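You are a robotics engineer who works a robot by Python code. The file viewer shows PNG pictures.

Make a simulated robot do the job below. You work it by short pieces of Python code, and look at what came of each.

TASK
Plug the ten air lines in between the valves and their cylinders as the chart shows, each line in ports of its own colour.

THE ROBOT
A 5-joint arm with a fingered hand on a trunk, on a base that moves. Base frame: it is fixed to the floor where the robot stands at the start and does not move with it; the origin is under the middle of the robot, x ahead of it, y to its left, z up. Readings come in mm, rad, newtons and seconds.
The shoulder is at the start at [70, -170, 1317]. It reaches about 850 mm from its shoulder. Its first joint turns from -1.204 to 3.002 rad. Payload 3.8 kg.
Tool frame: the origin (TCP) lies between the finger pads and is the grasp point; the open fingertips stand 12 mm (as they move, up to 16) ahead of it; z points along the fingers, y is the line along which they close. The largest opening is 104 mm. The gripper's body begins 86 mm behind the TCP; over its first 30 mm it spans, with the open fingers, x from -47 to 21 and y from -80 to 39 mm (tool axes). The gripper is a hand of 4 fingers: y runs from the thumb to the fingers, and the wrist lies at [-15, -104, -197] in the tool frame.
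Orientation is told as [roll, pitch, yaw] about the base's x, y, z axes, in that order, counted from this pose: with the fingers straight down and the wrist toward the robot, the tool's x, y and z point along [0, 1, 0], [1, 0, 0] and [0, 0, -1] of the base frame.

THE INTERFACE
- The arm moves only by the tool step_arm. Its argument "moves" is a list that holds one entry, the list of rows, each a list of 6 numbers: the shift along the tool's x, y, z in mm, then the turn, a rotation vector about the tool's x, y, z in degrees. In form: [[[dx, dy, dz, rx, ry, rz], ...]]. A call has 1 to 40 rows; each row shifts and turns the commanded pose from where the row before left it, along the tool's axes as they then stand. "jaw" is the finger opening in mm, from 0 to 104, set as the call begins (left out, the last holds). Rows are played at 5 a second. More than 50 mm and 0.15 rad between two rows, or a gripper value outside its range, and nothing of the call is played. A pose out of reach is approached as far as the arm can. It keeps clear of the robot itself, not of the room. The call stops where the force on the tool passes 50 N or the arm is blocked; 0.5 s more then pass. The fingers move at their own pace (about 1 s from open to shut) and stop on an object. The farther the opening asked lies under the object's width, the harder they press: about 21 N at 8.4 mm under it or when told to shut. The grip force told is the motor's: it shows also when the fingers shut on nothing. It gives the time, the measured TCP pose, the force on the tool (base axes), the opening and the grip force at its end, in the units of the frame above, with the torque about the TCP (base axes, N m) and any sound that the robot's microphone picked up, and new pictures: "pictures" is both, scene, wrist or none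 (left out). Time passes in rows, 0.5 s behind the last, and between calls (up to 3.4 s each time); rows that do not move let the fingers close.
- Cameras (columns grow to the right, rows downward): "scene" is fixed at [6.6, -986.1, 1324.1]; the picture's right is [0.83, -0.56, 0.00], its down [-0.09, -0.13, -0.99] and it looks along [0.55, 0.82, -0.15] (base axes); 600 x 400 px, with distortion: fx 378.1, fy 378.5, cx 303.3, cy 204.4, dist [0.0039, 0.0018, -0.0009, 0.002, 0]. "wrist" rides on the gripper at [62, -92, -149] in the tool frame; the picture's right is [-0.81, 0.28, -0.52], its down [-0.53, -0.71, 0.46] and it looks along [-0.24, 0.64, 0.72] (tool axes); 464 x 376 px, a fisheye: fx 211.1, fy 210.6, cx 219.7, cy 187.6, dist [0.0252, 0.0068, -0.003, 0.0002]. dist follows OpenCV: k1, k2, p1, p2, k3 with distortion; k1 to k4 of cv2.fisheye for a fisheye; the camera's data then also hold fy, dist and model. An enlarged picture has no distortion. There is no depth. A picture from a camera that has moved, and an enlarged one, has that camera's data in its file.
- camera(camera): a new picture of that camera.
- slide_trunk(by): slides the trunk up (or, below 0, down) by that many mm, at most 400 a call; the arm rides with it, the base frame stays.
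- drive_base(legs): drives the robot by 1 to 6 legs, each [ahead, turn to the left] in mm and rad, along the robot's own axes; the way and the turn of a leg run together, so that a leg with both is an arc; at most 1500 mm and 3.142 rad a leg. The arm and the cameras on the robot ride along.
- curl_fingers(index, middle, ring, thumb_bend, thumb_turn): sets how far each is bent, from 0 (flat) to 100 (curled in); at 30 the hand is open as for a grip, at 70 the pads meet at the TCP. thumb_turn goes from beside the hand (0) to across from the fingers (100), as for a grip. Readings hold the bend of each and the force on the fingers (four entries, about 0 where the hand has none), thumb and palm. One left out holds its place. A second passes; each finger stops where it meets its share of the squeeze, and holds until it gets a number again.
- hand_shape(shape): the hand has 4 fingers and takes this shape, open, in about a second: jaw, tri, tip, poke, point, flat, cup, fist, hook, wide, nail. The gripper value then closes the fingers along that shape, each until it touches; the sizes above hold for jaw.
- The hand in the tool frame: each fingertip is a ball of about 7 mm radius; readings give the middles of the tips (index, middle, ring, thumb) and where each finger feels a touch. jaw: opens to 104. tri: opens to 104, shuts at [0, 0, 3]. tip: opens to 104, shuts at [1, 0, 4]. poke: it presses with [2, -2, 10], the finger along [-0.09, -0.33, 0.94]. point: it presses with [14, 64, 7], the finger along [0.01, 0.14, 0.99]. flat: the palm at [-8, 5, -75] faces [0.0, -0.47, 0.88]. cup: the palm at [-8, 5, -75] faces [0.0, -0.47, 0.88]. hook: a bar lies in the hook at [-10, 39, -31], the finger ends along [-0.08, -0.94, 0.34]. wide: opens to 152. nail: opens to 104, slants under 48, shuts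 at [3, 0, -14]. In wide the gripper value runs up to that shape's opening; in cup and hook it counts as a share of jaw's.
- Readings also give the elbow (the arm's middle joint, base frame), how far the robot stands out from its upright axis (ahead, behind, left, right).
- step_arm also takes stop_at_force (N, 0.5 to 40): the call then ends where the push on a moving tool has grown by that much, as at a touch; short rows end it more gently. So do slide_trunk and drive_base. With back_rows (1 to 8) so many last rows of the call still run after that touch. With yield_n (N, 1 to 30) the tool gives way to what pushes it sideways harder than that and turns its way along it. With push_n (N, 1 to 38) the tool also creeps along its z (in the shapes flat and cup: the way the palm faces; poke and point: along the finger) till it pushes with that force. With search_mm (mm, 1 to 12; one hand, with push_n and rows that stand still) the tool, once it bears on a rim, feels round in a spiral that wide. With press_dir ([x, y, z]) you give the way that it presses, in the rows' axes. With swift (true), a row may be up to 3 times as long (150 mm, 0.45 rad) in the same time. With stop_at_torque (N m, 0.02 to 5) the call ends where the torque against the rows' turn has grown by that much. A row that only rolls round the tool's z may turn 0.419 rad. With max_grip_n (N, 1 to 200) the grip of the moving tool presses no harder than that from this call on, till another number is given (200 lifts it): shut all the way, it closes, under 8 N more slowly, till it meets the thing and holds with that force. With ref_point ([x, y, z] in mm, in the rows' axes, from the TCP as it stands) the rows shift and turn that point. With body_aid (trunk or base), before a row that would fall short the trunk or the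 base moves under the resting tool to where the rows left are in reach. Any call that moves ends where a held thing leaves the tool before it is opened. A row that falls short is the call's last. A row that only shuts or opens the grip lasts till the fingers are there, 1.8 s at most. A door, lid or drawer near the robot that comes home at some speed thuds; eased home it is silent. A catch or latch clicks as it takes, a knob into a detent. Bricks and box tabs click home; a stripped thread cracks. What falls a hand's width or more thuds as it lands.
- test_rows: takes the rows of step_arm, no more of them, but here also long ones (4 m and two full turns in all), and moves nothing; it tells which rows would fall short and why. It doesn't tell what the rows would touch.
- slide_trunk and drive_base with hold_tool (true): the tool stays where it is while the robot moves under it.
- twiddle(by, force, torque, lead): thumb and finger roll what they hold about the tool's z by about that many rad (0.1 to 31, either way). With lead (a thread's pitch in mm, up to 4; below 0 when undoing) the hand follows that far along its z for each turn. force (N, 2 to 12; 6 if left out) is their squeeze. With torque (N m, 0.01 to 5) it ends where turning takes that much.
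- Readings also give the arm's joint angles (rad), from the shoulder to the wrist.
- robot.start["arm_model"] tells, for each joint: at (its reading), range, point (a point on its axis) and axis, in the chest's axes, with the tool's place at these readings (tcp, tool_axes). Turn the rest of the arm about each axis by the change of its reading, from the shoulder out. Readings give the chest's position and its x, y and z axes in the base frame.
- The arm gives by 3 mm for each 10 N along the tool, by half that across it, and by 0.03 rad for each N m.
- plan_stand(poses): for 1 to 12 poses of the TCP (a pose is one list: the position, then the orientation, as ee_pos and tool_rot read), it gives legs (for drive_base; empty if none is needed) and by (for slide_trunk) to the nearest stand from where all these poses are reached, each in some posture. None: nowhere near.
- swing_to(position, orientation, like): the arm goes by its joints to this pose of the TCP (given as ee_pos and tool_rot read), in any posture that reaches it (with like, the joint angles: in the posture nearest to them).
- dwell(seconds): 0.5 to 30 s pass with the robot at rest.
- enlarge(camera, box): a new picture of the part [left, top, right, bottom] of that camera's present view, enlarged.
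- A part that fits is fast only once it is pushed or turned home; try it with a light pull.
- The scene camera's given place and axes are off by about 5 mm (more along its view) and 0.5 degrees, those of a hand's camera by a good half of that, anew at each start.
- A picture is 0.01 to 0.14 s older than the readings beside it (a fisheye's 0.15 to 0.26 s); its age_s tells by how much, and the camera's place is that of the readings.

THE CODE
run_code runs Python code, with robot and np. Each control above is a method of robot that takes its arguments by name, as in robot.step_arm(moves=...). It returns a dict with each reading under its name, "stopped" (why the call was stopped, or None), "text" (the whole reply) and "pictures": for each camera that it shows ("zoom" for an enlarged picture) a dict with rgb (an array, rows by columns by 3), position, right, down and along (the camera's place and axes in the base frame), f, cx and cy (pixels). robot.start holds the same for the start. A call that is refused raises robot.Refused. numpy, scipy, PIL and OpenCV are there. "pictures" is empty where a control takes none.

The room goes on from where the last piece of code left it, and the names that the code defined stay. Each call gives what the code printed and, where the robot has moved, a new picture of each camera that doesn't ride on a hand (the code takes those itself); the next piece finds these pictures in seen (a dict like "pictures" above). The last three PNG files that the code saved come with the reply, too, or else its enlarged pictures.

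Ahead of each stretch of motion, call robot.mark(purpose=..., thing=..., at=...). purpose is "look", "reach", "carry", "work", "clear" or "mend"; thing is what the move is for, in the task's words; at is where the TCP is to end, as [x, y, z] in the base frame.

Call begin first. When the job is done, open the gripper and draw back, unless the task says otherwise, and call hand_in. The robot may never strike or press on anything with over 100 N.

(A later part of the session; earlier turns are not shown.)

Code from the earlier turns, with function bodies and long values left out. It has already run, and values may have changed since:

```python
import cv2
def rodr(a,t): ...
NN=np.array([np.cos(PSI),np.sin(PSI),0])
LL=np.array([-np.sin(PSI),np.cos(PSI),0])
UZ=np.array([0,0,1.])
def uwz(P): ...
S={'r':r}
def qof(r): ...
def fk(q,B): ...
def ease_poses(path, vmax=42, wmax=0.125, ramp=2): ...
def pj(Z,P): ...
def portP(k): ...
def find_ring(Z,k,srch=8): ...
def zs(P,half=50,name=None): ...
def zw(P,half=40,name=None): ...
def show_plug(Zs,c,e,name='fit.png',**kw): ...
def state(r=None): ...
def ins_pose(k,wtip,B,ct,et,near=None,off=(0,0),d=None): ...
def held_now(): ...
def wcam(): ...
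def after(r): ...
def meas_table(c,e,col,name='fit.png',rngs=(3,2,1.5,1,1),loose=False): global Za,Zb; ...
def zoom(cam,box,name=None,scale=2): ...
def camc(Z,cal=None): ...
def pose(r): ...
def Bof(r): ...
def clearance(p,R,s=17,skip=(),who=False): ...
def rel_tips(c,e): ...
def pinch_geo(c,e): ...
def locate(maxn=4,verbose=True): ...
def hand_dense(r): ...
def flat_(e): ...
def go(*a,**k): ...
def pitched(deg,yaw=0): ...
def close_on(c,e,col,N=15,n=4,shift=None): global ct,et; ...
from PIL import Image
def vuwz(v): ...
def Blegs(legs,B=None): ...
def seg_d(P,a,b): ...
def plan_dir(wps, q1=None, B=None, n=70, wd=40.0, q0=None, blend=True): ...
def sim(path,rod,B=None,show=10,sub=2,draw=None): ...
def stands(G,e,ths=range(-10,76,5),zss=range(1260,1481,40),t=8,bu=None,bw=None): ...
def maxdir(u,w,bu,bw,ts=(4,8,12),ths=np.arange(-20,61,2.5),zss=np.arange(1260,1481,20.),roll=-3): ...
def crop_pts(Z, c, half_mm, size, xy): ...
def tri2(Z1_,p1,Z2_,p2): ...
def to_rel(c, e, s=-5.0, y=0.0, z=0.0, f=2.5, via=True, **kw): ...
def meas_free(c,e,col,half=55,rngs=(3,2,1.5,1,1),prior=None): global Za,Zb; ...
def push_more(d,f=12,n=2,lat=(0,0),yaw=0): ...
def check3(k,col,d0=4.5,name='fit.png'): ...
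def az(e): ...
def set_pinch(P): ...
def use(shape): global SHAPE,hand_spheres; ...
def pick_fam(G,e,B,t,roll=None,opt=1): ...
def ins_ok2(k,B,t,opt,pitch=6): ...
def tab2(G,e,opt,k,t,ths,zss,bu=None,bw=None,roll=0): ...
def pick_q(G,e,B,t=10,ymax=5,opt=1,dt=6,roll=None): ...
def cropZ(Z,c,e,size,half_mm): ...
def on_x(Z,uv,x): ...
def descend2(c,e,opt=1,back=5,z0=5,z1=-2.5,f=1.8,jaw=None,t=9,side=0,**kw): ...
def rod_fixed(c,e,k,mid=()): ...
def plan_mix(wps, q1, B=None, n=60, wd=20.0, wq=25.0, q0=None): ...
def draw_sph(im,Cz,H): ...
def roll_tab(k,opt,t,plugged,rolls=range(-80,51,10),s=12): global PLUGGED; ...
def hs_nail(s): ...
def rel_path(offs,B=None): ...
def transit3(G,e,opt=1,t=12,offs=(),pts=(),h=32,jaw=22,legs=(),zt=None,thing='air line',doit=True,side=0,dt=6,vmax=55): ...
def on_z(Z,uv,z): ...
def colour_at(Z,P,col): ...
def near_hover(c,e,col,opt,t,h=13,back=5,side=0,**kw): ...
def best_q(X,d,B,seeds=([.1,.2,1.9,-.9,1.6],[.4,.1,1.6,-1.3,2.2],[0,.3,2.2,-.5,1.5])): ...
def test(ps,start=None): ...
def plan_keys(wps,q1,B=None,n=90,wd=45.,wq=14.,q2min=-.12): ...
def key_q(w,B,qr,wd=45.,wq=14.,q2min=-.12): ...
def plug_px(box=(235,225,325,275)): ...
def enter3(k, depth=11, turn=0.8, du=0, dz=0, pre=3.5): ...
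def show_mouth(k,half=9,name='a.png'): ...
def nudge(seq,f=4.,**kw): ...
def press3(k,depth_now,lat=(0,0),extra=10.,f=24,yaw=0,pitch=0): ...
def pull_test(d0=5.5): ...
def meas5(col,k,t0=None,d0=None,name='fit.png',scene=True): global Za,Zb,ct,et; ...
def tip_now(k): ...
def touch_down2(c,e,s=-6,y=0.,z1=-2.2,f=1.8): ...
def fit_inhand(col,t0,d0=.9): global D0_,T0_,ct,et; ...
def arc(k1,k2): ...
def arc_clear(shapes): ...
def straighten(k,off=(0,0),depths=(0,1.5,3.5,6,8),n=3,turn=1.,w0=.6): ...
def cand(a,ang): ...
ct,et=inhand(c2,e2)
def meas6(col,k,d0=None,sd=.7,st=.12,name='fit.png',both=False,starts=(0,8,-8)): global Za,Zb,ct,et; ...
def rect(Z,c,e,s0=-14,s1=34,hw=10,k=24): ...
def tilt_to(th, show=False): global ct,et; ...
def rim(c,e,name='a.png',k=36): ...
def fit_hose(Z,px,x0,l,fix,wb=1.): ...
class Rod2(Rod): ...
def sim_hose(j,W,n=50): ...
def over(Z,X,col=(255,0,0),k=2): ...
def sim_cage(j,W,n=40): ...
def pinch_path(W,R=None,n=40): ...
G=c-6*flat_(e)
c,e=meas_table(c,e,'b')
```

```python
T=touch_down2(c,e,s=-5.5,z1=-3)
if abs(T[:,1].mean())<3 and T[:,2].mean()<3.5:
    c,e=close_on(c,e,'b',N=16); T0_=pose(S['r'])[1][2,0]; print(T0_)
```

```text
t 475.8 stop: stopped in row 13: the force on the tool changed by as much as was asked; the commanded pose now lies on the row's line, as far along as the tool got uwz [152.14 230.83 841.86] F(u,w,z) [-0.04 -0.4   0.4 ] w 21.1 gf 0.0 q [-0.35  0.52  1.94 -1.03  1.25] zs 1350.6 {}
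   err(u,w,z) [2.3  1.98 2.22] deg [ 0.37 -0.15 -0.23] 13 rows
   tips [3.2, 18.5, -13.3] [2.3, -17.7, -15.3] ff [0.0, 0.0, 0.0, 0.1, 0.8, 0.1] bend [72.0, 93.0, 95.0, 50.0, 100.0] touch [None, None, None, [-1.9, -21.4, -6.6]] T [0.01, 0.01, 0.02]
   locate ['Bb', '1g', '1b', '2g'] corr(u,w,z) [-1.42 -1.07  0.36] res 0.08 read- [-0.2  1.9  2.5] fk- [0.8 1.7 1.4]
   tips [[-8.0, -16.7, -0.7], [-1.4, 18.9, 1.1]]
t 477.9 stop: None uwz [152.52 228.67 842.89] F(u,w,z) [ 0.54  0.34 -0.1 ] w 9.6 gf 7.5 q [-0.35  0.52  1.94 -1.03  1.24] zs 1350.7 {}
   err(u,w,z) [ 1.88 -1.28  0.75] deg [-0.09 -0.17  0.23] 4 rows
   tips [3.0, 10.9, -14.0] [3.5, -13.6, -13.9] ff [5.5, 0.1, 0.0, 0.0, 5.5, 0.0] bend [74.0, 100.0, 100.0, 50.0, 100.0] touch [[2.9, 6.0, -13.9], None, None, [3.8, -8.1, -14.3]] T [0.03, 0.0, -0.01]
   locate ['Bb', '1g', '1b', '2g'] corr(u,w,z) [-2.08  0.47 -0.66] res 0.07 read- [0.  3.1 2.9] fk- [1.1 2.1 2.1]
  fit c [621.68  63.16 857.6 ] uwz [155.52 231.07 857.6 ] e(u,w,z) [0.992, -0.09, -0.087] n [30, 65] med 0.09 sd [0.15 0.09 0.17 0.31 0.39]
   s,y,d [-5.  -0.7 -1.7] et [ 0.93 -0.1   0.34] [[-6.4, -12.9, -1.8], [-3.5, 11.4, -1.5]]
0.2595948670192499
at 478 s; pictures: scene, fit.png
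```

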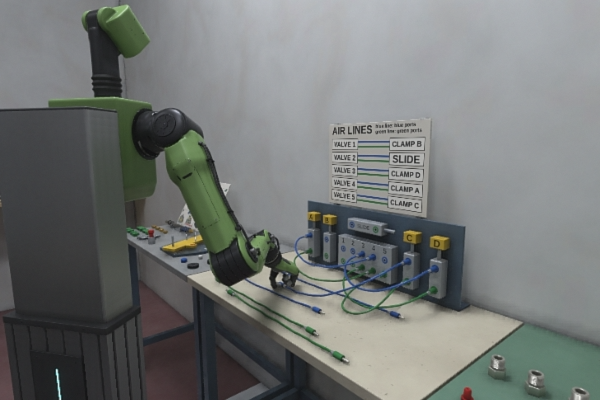

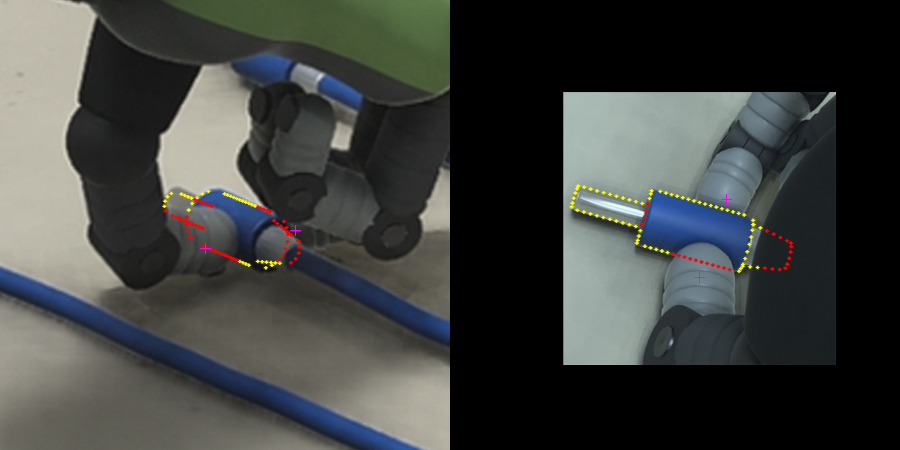

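```python
B0=Bof(S['r']); c,e=held_now()
rodL=rod_fixed(c,e,'Cb',mid=[(40,212,868),(-60,185,915),(-140,135,950)])
def base_path(q,B0,legs,n=14):
    out=[]; Bs=[]
    for f in np.linspace(0,1,n): B=Blegs([(a*f,b*f) for a,b in legs],B0); out.append(fk(q,B)); Bs.append(B)
    return out,Bs
legs=[(50,np.radians(-28))]; B1=Blegs(legs,B0)
qa=key_q((160,175,1015,-22,10),B0,qof(S['r']))
pa=plan_mix([(156,225,900,-6,0)],qa,B0,n=30); ro=sim(pa,rodL,B0,show=4); arc_clear(sim.shapes)
pb,Bs=base_path(qa,B0,legs); plan_dir.Q=[qa]*len(pb); ro=sim(pb,ro,B1,show=4); arc_clear(sim.shapes)
et_n=np.array([.965,-.03,.26]); et_n/=np.linalg.norm(et_n); ct_n=ct-et*5+et_n*5
x=ins_pose('5b',8,B1,ct,et,d=pitched(3,0)); print(x[0],x[1],clearance(x[2],x[3],10)); q5=x[1]
```

```text
[ 160.  175. 1015.] [ 0.93 -0.34  0.14] [-0.26  0.79  2.24 -1.34  1.73]
   [156, 231, 858] az,el -5 -5 M(y,z) [9, 6] far ([-180, 13, 971], -90) q [-0.35, 0.52, 1.94, -1.03, 1.24] elbow z 1062
   [156, 225, 898] az,el -6 -2 M(y,z) [3, 11] far ([-180, 13, 971], -90) q [-0.37, 0.6, 2.05, -1.09, 1.35] elbow z 1076
   [157, 215, 937] az,el -10 0 M(y,z) [1, 14] far ([-180, 13, 971], -90) q [-0.36, 0.67, 2.14, -1.18, 1.48] elbow z 1089
   [158, 199, 974] az,el -15 3 M(y,z) [1, 15] far ([-180, 13, 971], -90) q [-0.33, 0.73, 2.21, -1.27, 1.61] elbow z 1100
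   [160, 178, 1010] az,el -19 7 M(y,z) [0, 16] far ([-180, 13, 971], -90) q [-0.27, 0.78, 2.24, -1.33, 1.72] elbow z 1108
   [160, 175, 1015] az,el -20 7 M(y,z) [0, 16] far ([-180, 13, 971], -90) q [-0.26, 0.79, 2.24, -1.34, 1.73] elbow z 1109
   max M [ 9. 16.] hose-arm 145
[[186, 228, 855], [186, 226, 873], [186, 223, 891], [187, 219, 908], [187, 213, 925], [187, 207, 942], [187, 199, 959], [188, 191, 976], [188, 182, 992], [189, 171, 1008]]
min clr wall 136 table 1 plugs 99 tip w min 164 z min 855
   arcs 4bAb:62@19 4gAg:80@7 3bDb:1@8 3gDg:33@0 5gCg:33@0
   [160, 175, 1015] az,el -20 7 M(y,z) [0, 16] far ([-180, 13, 971], -90) q [-0.26, 0.79, 2.24, -1.34, 1.73] elbow z 1109
   [102, 171, 1015] az,el -26 7 M(y,z) [-12, 17] far ([-180, 13, 971], -90) q [-0.26, 0.79, 2.24, -1.34, 1.73] elbow z 1109
   [44, 174, 1015] az,el -33 7 M(y,z) [-17, 16] far ([-180, 13, 971], -90) q [-0.26, 0.79, 2.24, -1.34, 1.73] elbow z 1109
   [-13, 183, 1015] az,el -39 7 M(y,z) [-16, 15] far ([-180, 13, 971], -90) q [-0.26, 0.79, 2.24, -1.34, 1.73] elbow z 1109
   [-69, 199, 1015] az,el -46 7 M(y,z) [-10, 17] far ([-180, 13, 971], -90) q [-0.26, 0.79, 2.24, -1.34, 1.73] elbow z 1109
   [-87, 205, 1015] az,el -48 7 M(y,z) [-7, 19] far ([-180, 13, 971], -90) q [-0.26, 0.79, 2.24, -1.34, 1.73] elbow z 1109
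   max M [17. 19.] hose-arm 145
[[189, 164, 1019], [169, 161, 1019], [150, 159, 1019], [130, 157, 1019], [110, 157, 1019], [90, 156, 1019], [70, 157, 1019], [50, 159, 1019], [30, 161, 1019], [10, 164, 1019], [-9, 167, 1019], [-29, 172, 1019], [-48, 177, 1019], [-67, 183, 1019]]
min clr wall 133 table 157 plugs 99 tip w min 156 z min 1019
   arcs 4bAb:79@0 4gAg:116@0 3bDb:3@7 3gDg:35@13 5gCg:44@13
0.36466029969321945 [ 0.53  0.38  1.29 -1.57  1.84] (35.31358194501977, 84.22661098560332, 10.941762773846486)
at 478 s; pictures: none, as the robot has not moved
```

```python
qa=key_q((160,160,1015,-32,10),B0,qof(S['r']))
pa=plan_mix([(156,226,900,-7,0)],qa,B0,n=30); ro=sim(pa,rodL,B0,show=2); arc_clear(sim.shapes)
pb,Bs=base_path(qa,B0,legs); plan_dir.Q=[qa]*len(pb); ro=sim(pb,ro,B1,show=2); rodM=ro
pc=plan_mix([(-92,90,975,-85,6)],q5,B1,n=30,q0=qa); pc=[fk(q,B1) for q in plan_dir.Q]; ro=sim(pc,ro,B1,show=6); arc_clear(sim.shapes); print(np.round(ro.x[::2]).astype(int).tolist())
ps=ease_poses(pa,vmax=26,wmax=.1,ramp=3); print(test(ps))
robot.mark(purpose='carry',thing='blue air line, plug to valve 5',at=[float(v) for v in x[2]])
r=go([pose(S['r'])]+ps,max_grip_n=19); state(); locate()
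c,e=held_now(); Za=zs(c,20); Zb=zw(c+8*e,30); show_plug([Za,Zb],c,e,name='fit.png',size=600,hand=hand_dense(S['r']),half_mm=40)
```

```text
[ 160.  160. 1015.] [ 0.86 -0.48  0.16] [-0.16  0.71  2.19 -1.46  1.75]
   [156, 231, 858] az,el -5 -5 M(y,z) [9, 6] far ([-180, 13, 971], -90) q [-0.35, 0.52, 1.94, -1.03, 1.24] elbow z 1062
   [157, 211, 946] az,el -14 0 M(y,z) [4, 14] far ([-180, 13, 971], -90) q [-0.33, 0.66, 2.16, -1.27, 1.51] elbow z 1085
   [160, 160, 1015] az,el -28 8 M(y,z) [6, 16] far ([-180, 13, 971], -90) q [-0.16, 0.71, 2.19, -1.46, 1.75] elbow z 1090
   max M [ 9. 16.] hose-arm 145
[[186, 228, 855], [186, 226, 874], [186, 223, 893], [187, 218, 911], [187, 212, 928], [187, 203, 946], [187, 193, 962], [187, 182, 979], [187, 169, 995], [187, 155, 1010]]
min clr wall 126 table 1 plugs 99 tip w min 145 z min 855
   arcs 4bAb:59@20 4gAg:81@6 3bDb:1@8 3gDg:33@0 5gCg:33@0
   [160, 160, 1015] az,el -28 8 M(y,z) [6, 16] far ([-180, 13, 971], -90) q [-0.16, 0.71, 2.19, -1.46, 1.75] elbow z 1090
   [21, 162, 1015] az,el -44 8 M(y,z) [-13, 16] far ([-180, 13, 971], -90) q [-0.16, 0.71, 2.19, -1.46, 1.75] elbow z 1090
   [-94, 192, 1015] az,el -56 8 M(y,z) [-4, 19] far ([-180, 13, 971], -90) q [-0.16, 0.71, 2.19, -1.46, 1.75] elbow z 1090
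   max M [13. 19.] hose-arm 143
[[187, 145, 1020], [166, 142, 1020], [146, 140, 1020], [125, 139, 1020], [105, 138, 1020], [84, 138, 1020], [63, 139, 1020], [43, 141, 1020], [22, 143, 1020], [2, 146, 1020], [-18, 150, 1020], [-38, 155, 1020], [-58, 161, 1020], [-78, 167, 1020]]
min clr wall 122 table 159 plugs 99 tip w min 138 z min 1020
   [-94, 192, 1015] az,el -56 8 M(y,z) [-4, 19] far ([-180, 13, 971], -90) q [-0.16, 0.71, 2.19, -1.46, 1.75] elbow z 1090
   [-94, 168, 1006] az,el -63 11 M(y,z) [-6, 16] far ([-180, 13, 971], -90) q [-0.06, 0.63, 2.1, -1.49, 1.77] elbow z 1073
   [-93, 143, 997] az,el -70 11 M(y,z) [-7, 14] far ([-180, 13, 971], -90) q [0.06, 0.55, 1.98, -1.54, 1.79] elbow z 1062
   [-92, 117, 986] az,el -77 10 M(y,z) [-8, 15] far ([-180, 13, 971], -90) q [0.19, 0.49, 1.84, -1.6, 1.8] elbow z 1059
   [-92, 90, 975] az,el -83 6 M(y,z) [-9, 18] far ([-180, 13, 971], -90) q [0.32, 0.44, 1.66, -1.64, 1.82] elbow z 1066
   [-92, 62, 963] az,el -87 3 M(y,z) [-10, 22] far ([-180, 13, 971], -90) q [0.45, 0.4, 1.45, -1.63, 1.83] elbow z 1079
   [-92, 39, 952] az,el -89 3 M(y,z) [-10, 27] far ([-180, 13, 971], -90) q [0.53, 0.38, 1.29, -1.57, 1.84] elbow z 1092
   max M [10. 27.] hose-arm 143
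[[-78, 167, 1020], [-79, 152, 1015], [-80, 136, 1011], [-82, 120, 1005], [-84, 104, 998], [-86, 87, 991], [-87, 71, 984], [-89, 54, 976], [-90, 37, 968], [-92, 20, 959]]
min clr wall 35 table 84 plugs 10 tip w min 8 z min 954
   arcs 4bAb:46@29 4gAg:65@29 3bDb:2@29 3gDg:28@7 5gCg:37@6
[[-92, 39, 952], [-91, 81, 949], [-87, 115, 940], [-85, 149, 928], [-92, 182, 915], [-113, 209, 905], [-147, 222, 903], [-180, 213, 911], [-201, 188, 926], [-205, 156, 941], [-200, 123, 954], [-189, 90, 964], [-181, 55, 970], [-180, 13, 971]]
every row is in reach
fingertips at the last pose, as now bent (base frame): [[702.0, 66.0, 1015.0], [673.0, 46.0, 1047.0], [663.0, 32.0, 1045.0], [680.0, 78.0, 1015.0]]
t 480.5 stop: None uwz [ 159.15  157.15 1000.55] F(u,w,z) [-0.45  0.45  0.  ] w 9.1 gf 8.9 q [-0.16  0.72  2.2  -1.46  1.75] zs 1350.7 {}
   err(u,w,z) [ 1.29 -0.04  1.84] deg [-0.05 -0.19  0.13] 11 rows
   tips [3.0, 10.9, -14.0] [3.4, -12.9, -16.0] ff [7.4, 0.0, 0.0, 0.1, 7.4, 0.0] bend [74.0, 100.0, 100.0, 50.0, 100.0] touch [[2.3, 5.6, -14.5], None, None, [2.7, -7.9, -15.2]] T [0.0, -0.02, -0.02]
   locate ['Bb', '1b', 'Sb', '1g'] corr(u,w,z) [-0.91  0.61 -1.2 ] res 0.18 read- [2.2 2.  2.2] fk- [2.2 1.2 2.6]
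at 481 s; pictures: scene, fit.png
```

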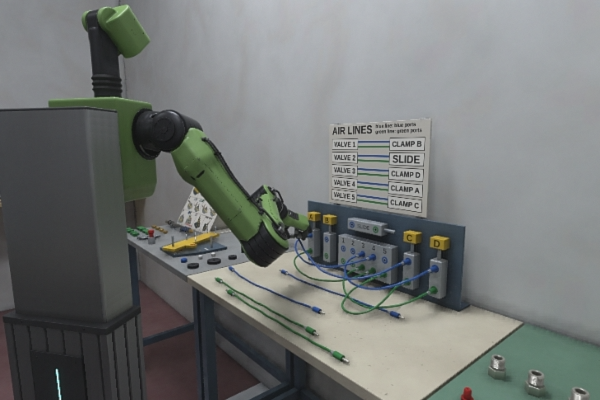

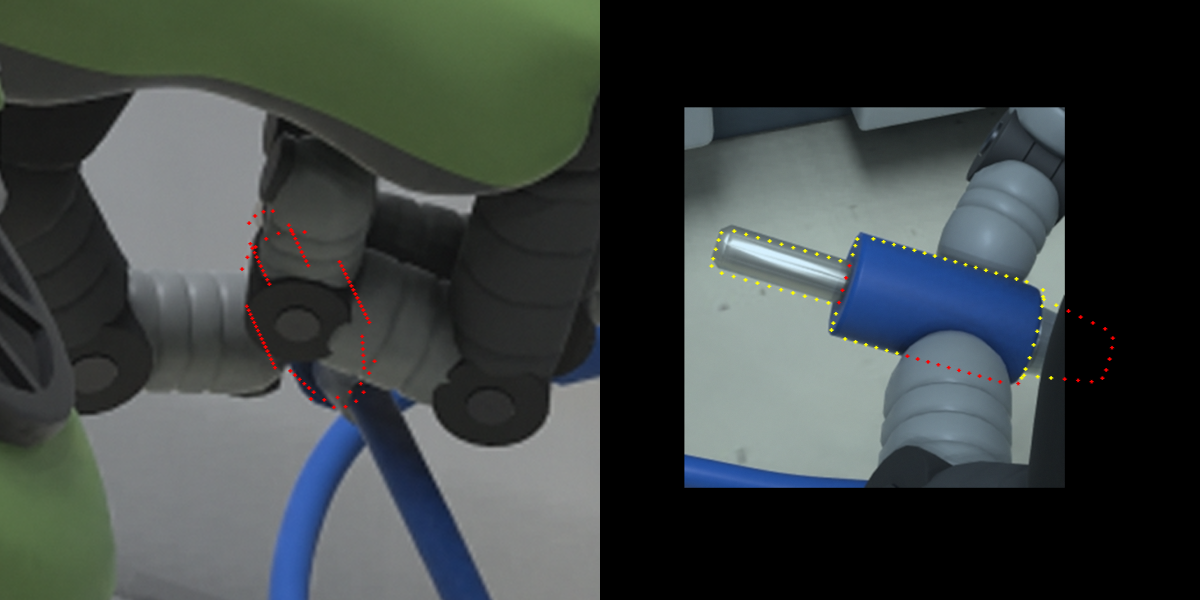

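```python
r=after(robot.drive_base(legs=[[float(a),float(b)] for a,b in legs])); locate(); state()
c,e=meas6('b','5b',d0=0,sd=.7,st=.05,starts=(0,)); rim(c,e)
```

```text
t 482.4 stop: None uwz [-92.23 187.2  999.34] F(u,w,z) [ 0.45  1.36 -0.5 ] w 9.0 gf 8.7 q [-0.16  0.72  2.2  -1.46  1.75] zs 1352.0 {}
   B [150.16, 58.433, 0.272, 1348.488]
   locate ['Sg', '5b', '2b', '1b'] corr(u,w,z) [-1.1   0.13  1.22] res 0.05 read- [2.4 1.  2.2] fk- [0.2 1.7 2.2]
   tips [3.1, 11.0, -12.8] [3.4, -12.9, -16.0] ff [7.1, 0.0, 0.1, 0.1, 7.8, 0.1] bend [74.0, 100.0, 100.0, 50.0, 100.0] touch [[3.1, 5.7, -13.8], None, None, [3.2, -8.1, -15.1]] T [-0.01, 0.01, -0.04]
   et [ 1.   -0.02  0.04] e [ 0.45 -0.77  0.45] off-axis 39.6 s,y,d [-5.3 -0.6  0.6] TIP [ 14.97 164.37  76.76]
   model angle to camera 12.8 -> sagitta 55.7 px (4.40 px/deg)
at 488 s; pictures: scene, fit.png, a.png
```

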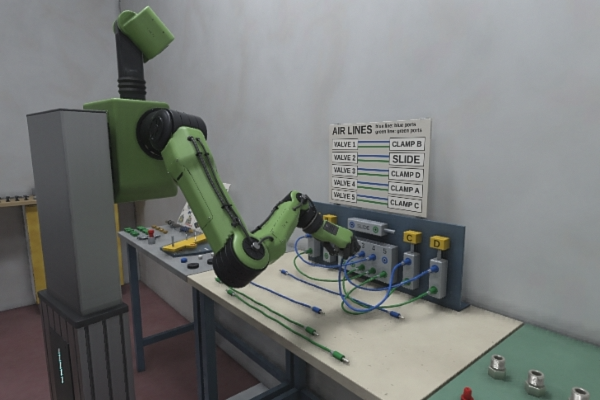

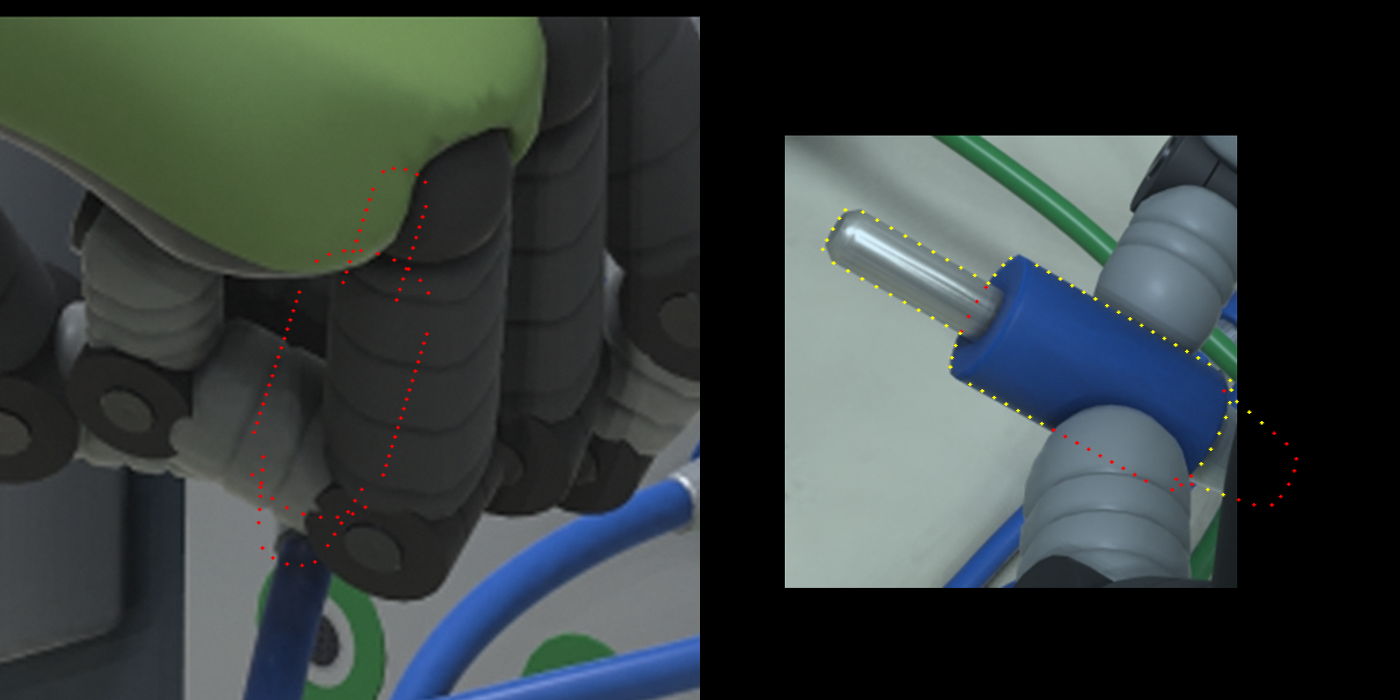

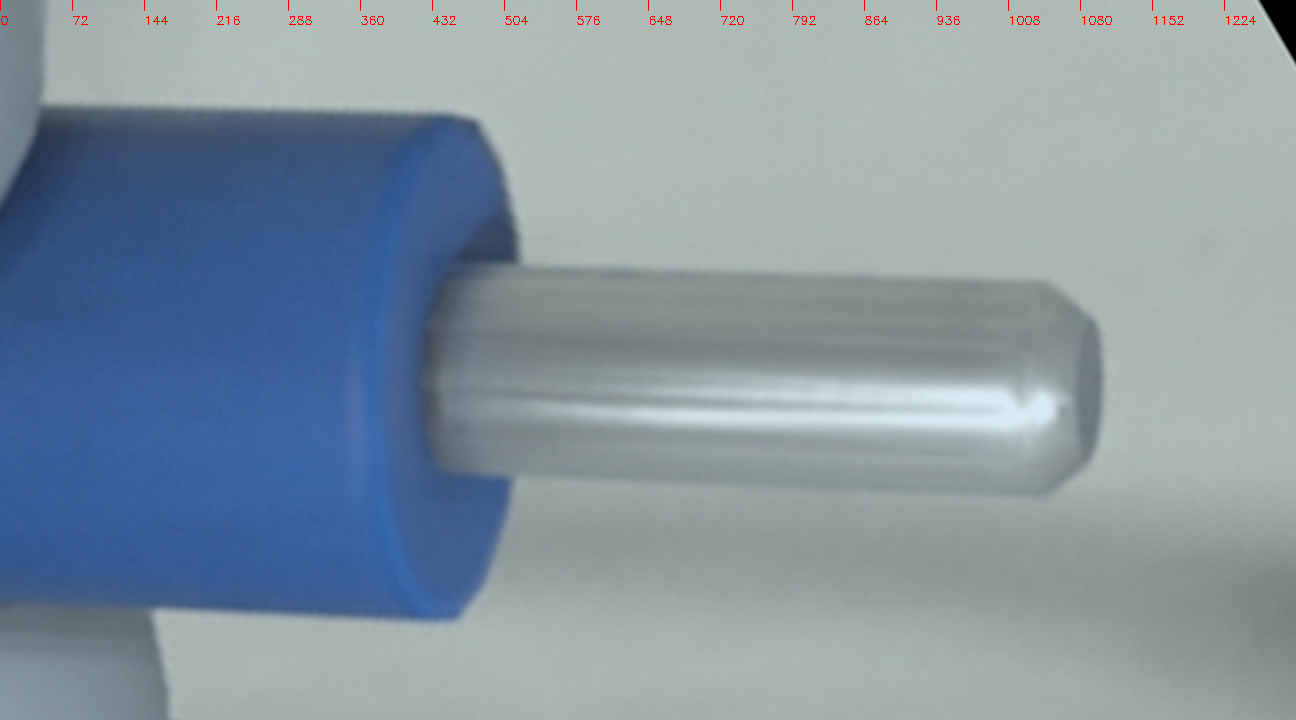

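```python
c,e=tilt_to(16); print(et,ct)
B=Bof(S['r']); s0=pinch_geo(c,e)[0]
for dt_ in (0,5,8,12,15):
    et_=rodr(np.array([0,-1.,0]),np.radians(dt_))@et; ct_=ct+et*s0-et_*s0; row=[]
    for w in (4,-2,-8,-18,-24):
        try: x=ins_pose('5b',w,B,ct_,et_); row.append(f'r{np.degrees(x[0]):.0f} e{x[1][2]:.1f} {np.round(clearance(x[2],x[3],10)[::2]).astype(int).tolist()}')
        except AssertionError: row.append('.')
    print(dt_,np.round(et_[2],2),row)
```

```text
[ 1.   -0.05 -0.  ] [  8.46  -1.86 -13.81]
0 -0.0 ['r23 e0.8 [-10, 13]', 'r23 e0.8 [-16, 12]', 'r24 e0.7 [-22, 12]', 'r25 e0.6 [-32, 13]', 'r27 e0.4 [-38, 14]']
5 0.08 ['r21 e1.0 [3, 12]', 'r22 e0.9 [-3, 11]', 'r22 e0.9 [-9, 11]', 'r23 e0.8 [-19, 11]', 'r24 e0.7 [-25, 12]']
8 0.14 ['r21 e1.1 [11, 12]', 'r21 e1.0 [5, 10]', 'r22 e1.0 [-1, 10]', 'r22 e0.9 [-11, 11]', 'r23 e0.8 [-17, 11]']
12 0.21 ['r20 e1.1 [21, 11]', 'r21 e1.1 [15, 10]', 'r21 e1.0 [9, 10]', 'r22 e1.0 [-1, 10]', 'r22 e0.9 [-7, 11]']
15 0.26 ['r20 e1.2 [29, 11]', 'r20 e1.1 [23, 10]', 'r21 e1.1 [17, 10]', 'r21 e1.0 [7, 10]', 'r22 e1.0 [1, 10]']
at 488 s; pictures: none, as the robot has not moved
```

```python
Zh=zoom('scene',[295,225,430,314]); Image.fromarray(over(Zh,rodM.x)).save('a.png')
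Wp=robot.camera(camera='wrist')['pictures']['wrist']; Image.fromarray(Wp['rgb']).resize((928,752),Image.BICUBIC).save('b.png')
c,e=held_now(); rim(c,e,'c.png')
```

```text
model angle to camera 16.0 -> sagitta 69.5 px (4.40 px/deg)
at 489 s; pictures: a.png, b.png, c.png
```

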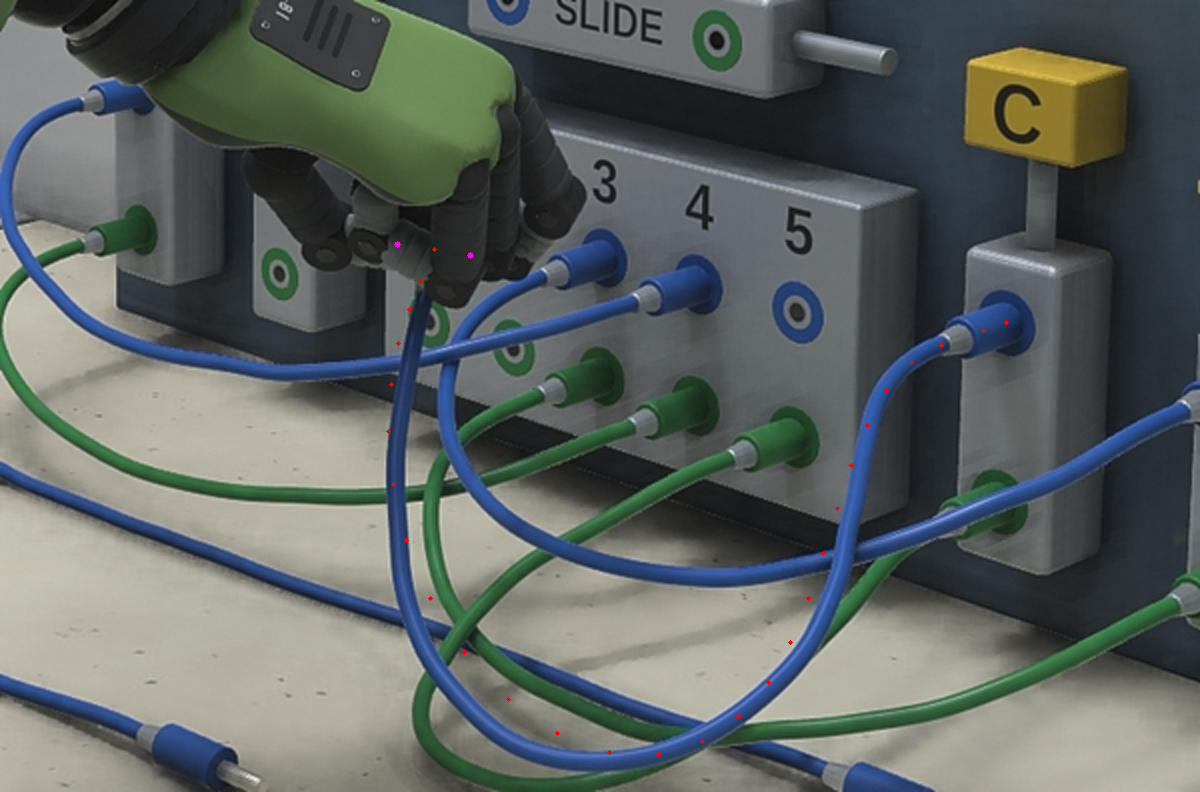

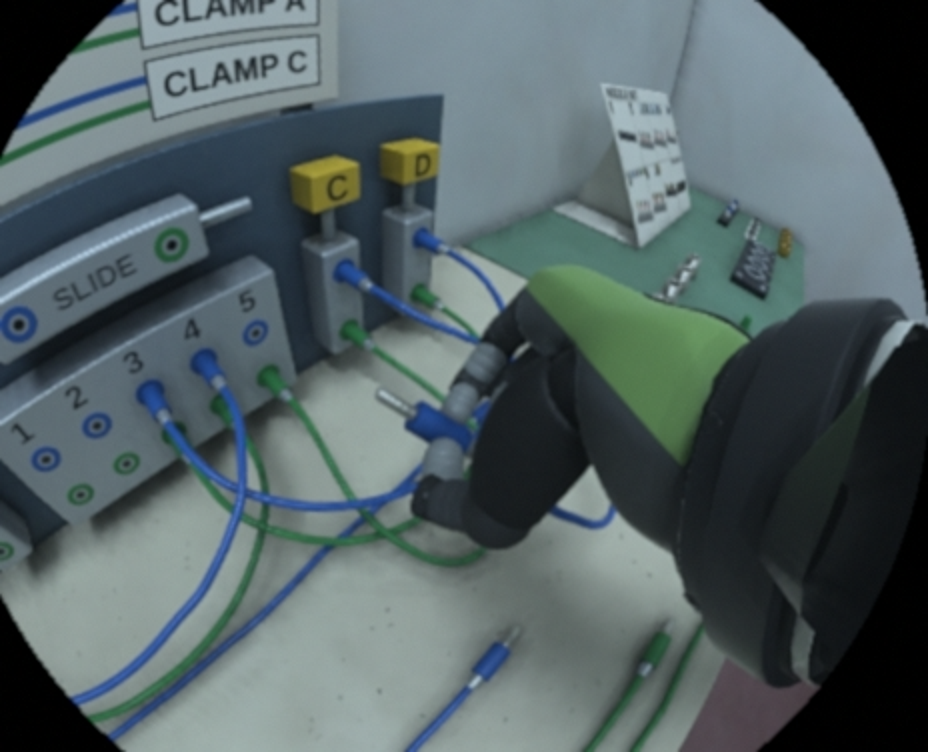

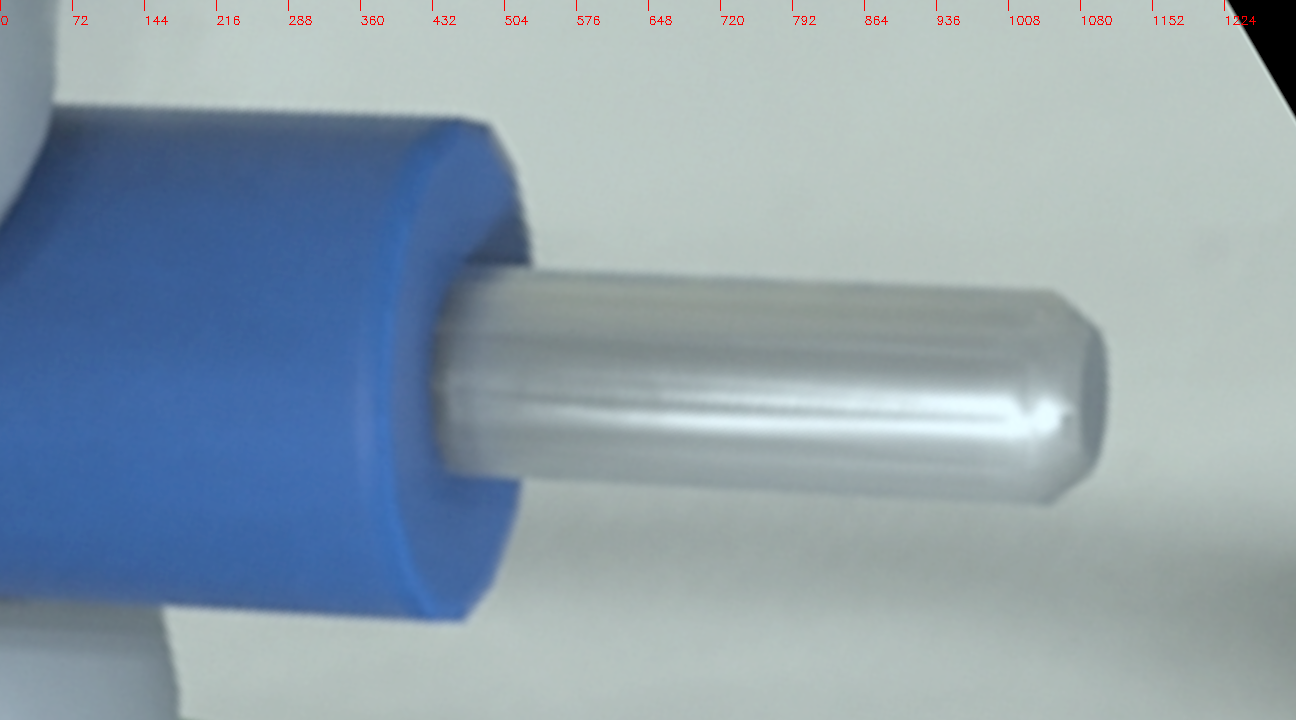

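```python
B=Bof(S['r']); x=ins_pose('5b',8,B,ct,et); v=x[3]@(np.array([62,-92,-149.])-ct); v-=NN*(v@NN); v/=np.linalg.norm(v); print(vuwz(v))
d=NN*np.cos(np.radians(10))+v*np.sin(np.radians(10)); x=ins_pose('5b',9,B,ct,et,d=d); q5=x[1]; print(np.degrees(x[0]),q5,clearance(x[2],x[3],10),vuwz(d))
pc=plan_mix([(-96,95,972,-78,14)],q5,B,n=30); ro=sim(pc,rodM,B,show=4); ps=ease_poses(pc,vmax=24,wmax=.1,ramp=3); print(test(ps))
r=go([pose(S['r'])]*3+ps,jaw=0,max_grip_n=19); state(); locate()
c,e=meas6('b','5b',d0=.3,sd=.7,st=.05,starts=(0,)); rim(c,e)
```

```text
[ 0.18 -0.    0.98]
18.703943527746407 [ 0.63  0.38  1.14 -1.64  1.56] (25.303422422934972, 82.81269124837172, 11.863015530232973) [ 0.03 -0.98  0.17]
   [-91, 188, 1017] az,el -57 29 M(y,z) [-9, 10] far ([-180, 13, 971], -90) q [-0.16, 0.72, 2.2, -1.46, 1.75] elbow z 1093
   [-94, 154, 999] az,el -65 27 M(y,z) [-12, 9] far ([-180, 13, 971], -90) q [-0.0, 0.61, 2.03, -1.52, 1.69] elbow z 1070
   [-96, 119, 983] az,el -74 22 M(y,z) [-13, 12] far ([-180, 13, 971], -90) q [0.2, 0.51, 1.82, -1.63, 1.61] elbow z 1064
   [-96, 82, 966] az,el -82 13 M(y,z) [-12, 20] far ([-180, 13, 971], -90) q [0.43, 0.43, 1.51, -1.72, 1.56] elbow z 1081
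   [-94, 45, 951] az,el -87 9 M(y,z) [-11, 27] far ([-180, 13, 971], -90) q [0.62, 0.39, 1.17, -1.66, 1.56] elbow z 1110
   [-93, 39, 948] az,el -88 9 M(y,z) [-10, 28] far ([-180, 13, 971], -90) q [0.63, 0.38, 1.14, -1.64, 1.56] elbow z 1113
   max M [13. 28.] hose-arm 156
[[-76, 166, 1032], [-79, 150, 1024], [-82, 135, 1017], [-84, 119, 1009], [-87, 102, 1000], [-89, 86, 991], [-91, 69, 983], [-92, 53, 974], [-93, 36, 965], [-92, 20, 958]]
min clr wall 25 table 82 plugs 11 tip w min 9 z min 954
every row is in reach
fingertips at the last pose, as now bent (base frame): [[837.0, -174.0, 945.0], [818.0, -178.0, 989.0], [802.0, -180.0, 993.0], [834.0, -152.0, 955.0]]
t 491.9 stop: None uwz [-87.44  45.69 933.68] F(u,w,z) [ 0.07  0.6  -0.4 ] w 7.6 gf 8.7 q [ 0.64  0.38  1.13 -1.64  1.56] zs 1351.9 {}
   err(u,w,z) [2.75 0.26 0.04] deg [ 0.05 -0.01  0.28] 14 rows
   tips [3.1, 9.9, -13.6] [2.8, -14.0, -14.7] ff [7.8, 0.0, 0.0, 0.1, 7.5, 0.1] bend [74.0, 100.0, 100.0, 50.0, 100.0] touch [[2.7, 6.0, -12.3], None, None, [2.4, -7.8, -13.1]] T [-0.01, 0.0, -0.02]
   locate [] corr(u,w,z) [ 0.56 -1.53  1.6 ] res None read- [0.7 1.  0.3] fk- [ 0.7 -0.3  1.3]
   et [ 1.    0.04 -0.03] e [-0.06 -0.98  0.17] off-axis 10.1 s,y,d [-5.7  0.5  2.1] TIP [0.55 7.23 0.04]
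   model angle to camera 14.1 -> sagitta 61.4 px (4.40 px/deg)
at 492 s; pictures: scene, fit.png, a.png
```

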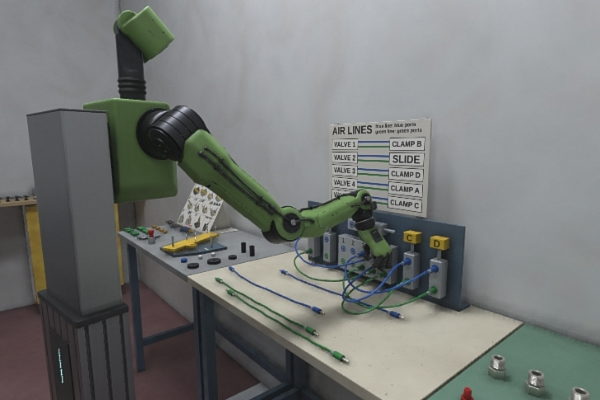

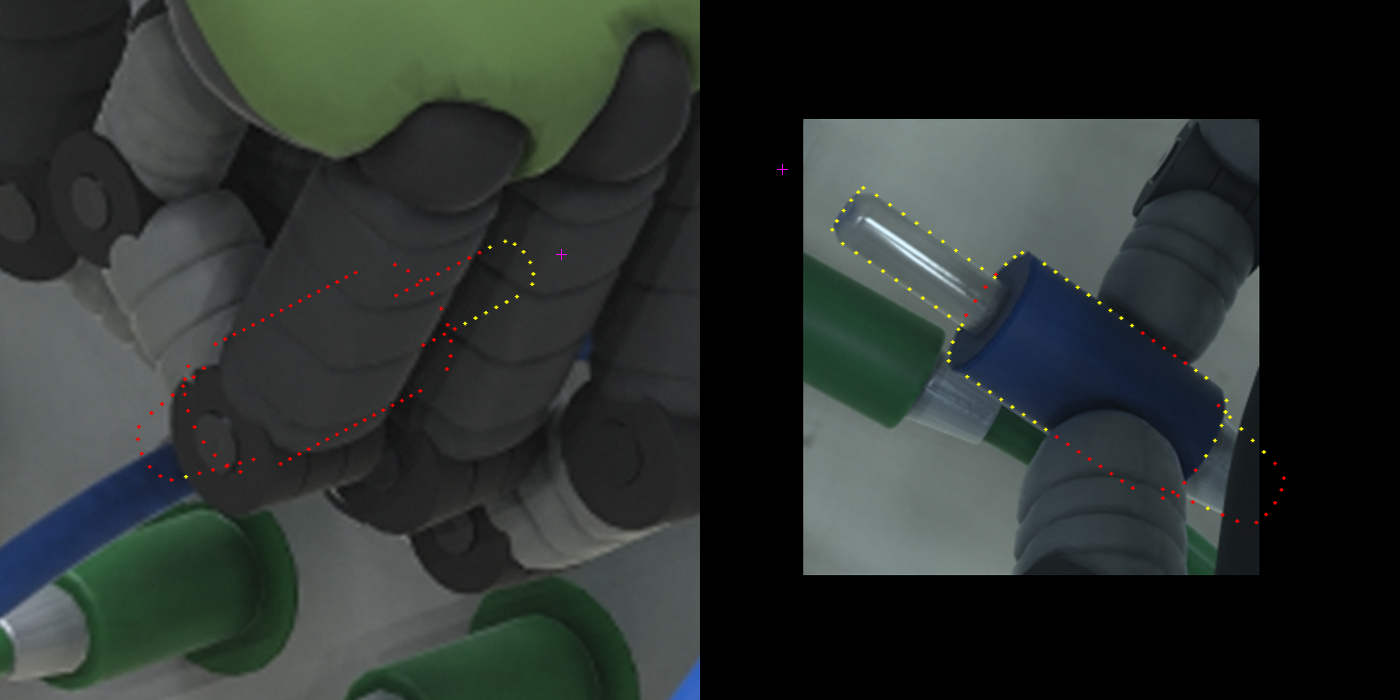

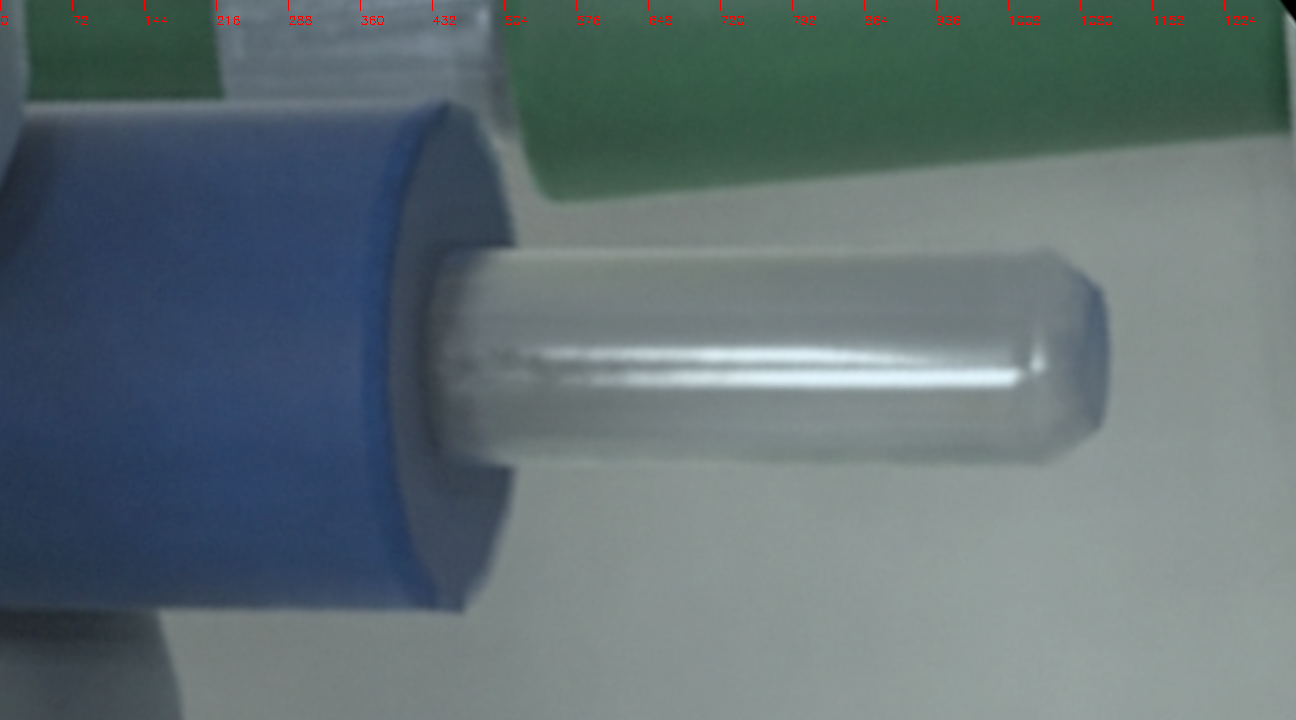

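```python
c,e=tilt_to(15.2); print(et,tip_now('5b'),uwz(camc(wcam())[0]))
_=show_mouth('5b',half=13)
for k in ('5b','Sg','2b','1b','2g'):
    P_=portP(k); Z=zw(P_,39); x=find_ring(Z,k,8); print(k,pj(wcam(),P_),None if not x else (round(x[0],2),x[1]))
Z=zw(portP('5b')-UZ*20-NN*12,60); im=over(Z,[(-92,0,953.5),(-92,0,906.4),(-46,0,953.5),(-46,0,906.4),(-92,26,906.4),(-46,26,953.5),(-180,0,970.5),(-180,26,970.5)]); Image.fromarray(im).save('b.png')
```

```text
[ 1.    0.03 -0.04] (array([0.74, 7.34, 0.68]), array([-0.05, -0.98,  0.18])) [ -44.02    7.56 1117.09]
5b [181.23 189.54] (0.2, array([-3.98,  3.82]))
Sg [151.83 214.69] None
2b [101.91 340.85] None
1b [ 83.7  380.75] None
2g [113.55 321.79] None
at 492 s; pictures: a.png, b.png
```

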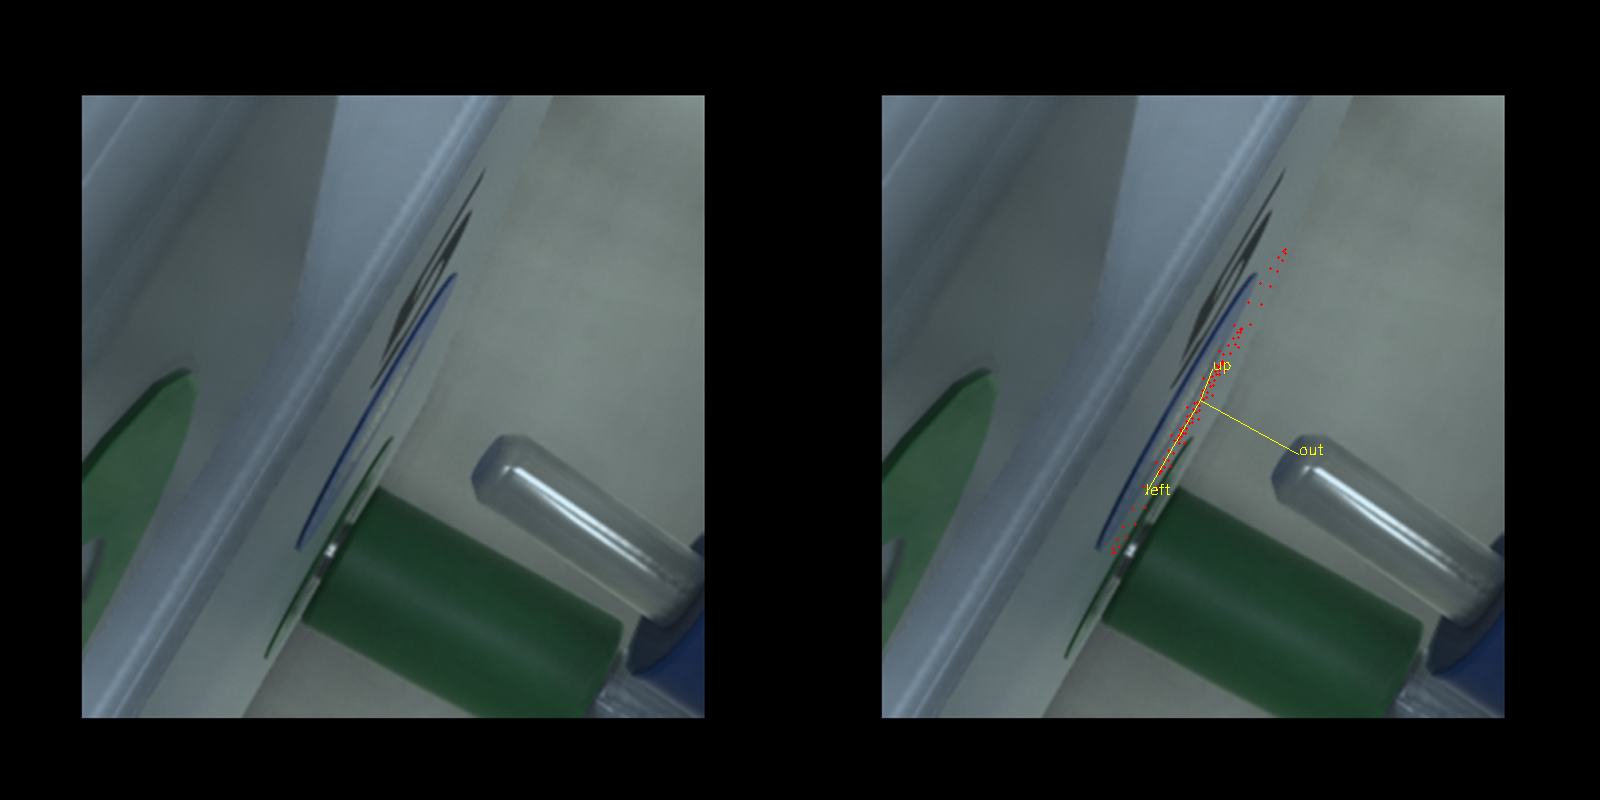

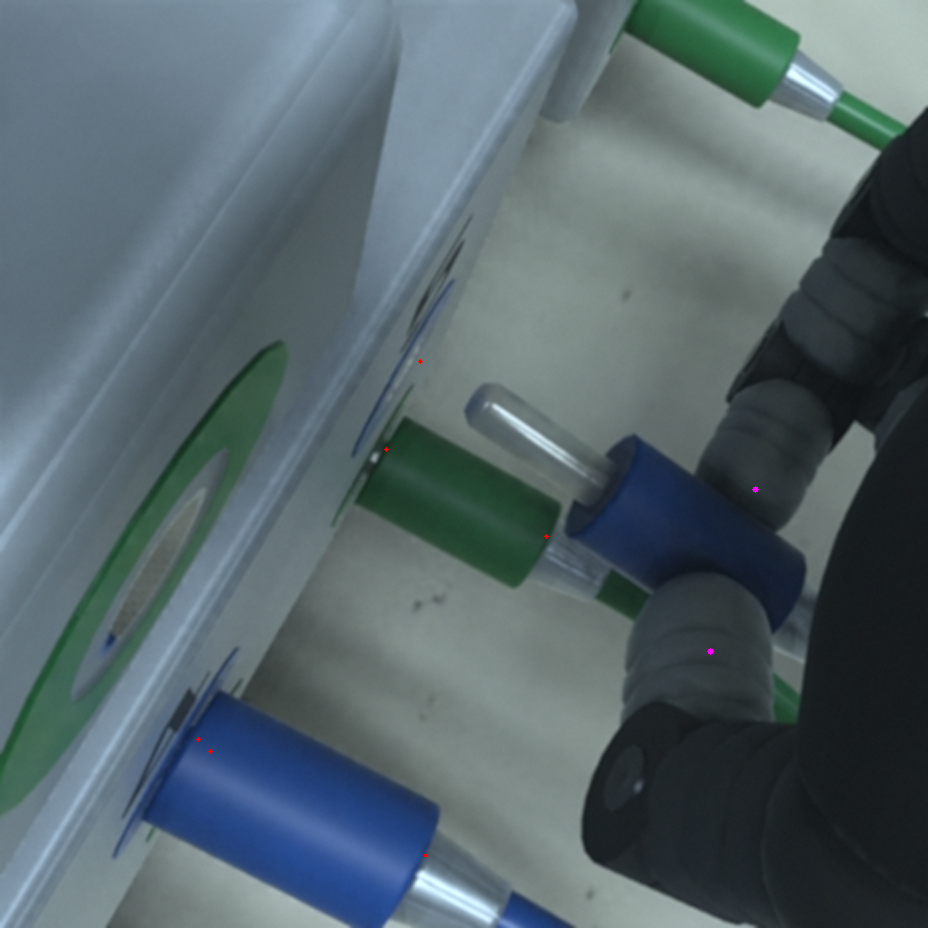

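```python
Z=zw(portP('Sg'),60); x=find_ring(Z,'Sg',16); print(x)
im=over(Z,[]); 
for rr in (6.2,11.3):
    for a in np.arange(0,360,10): uv=(pj(Z,portP('Sg')+rr*(LL*np.cos(np.radians(a))+UZ*np.sin(np.radians(a))))+.5)*2; cv2.circle(im,(int(uv[0]),int(uv[1])),2,(255,0,0),-1)
Image.fromarray(im).save('b.png')
```

```text
(0.6927459836006165, array([2.48, 8.87]), array([-0.34,  0.14,  0.93]))
at 492 s; pictures: b.png
```

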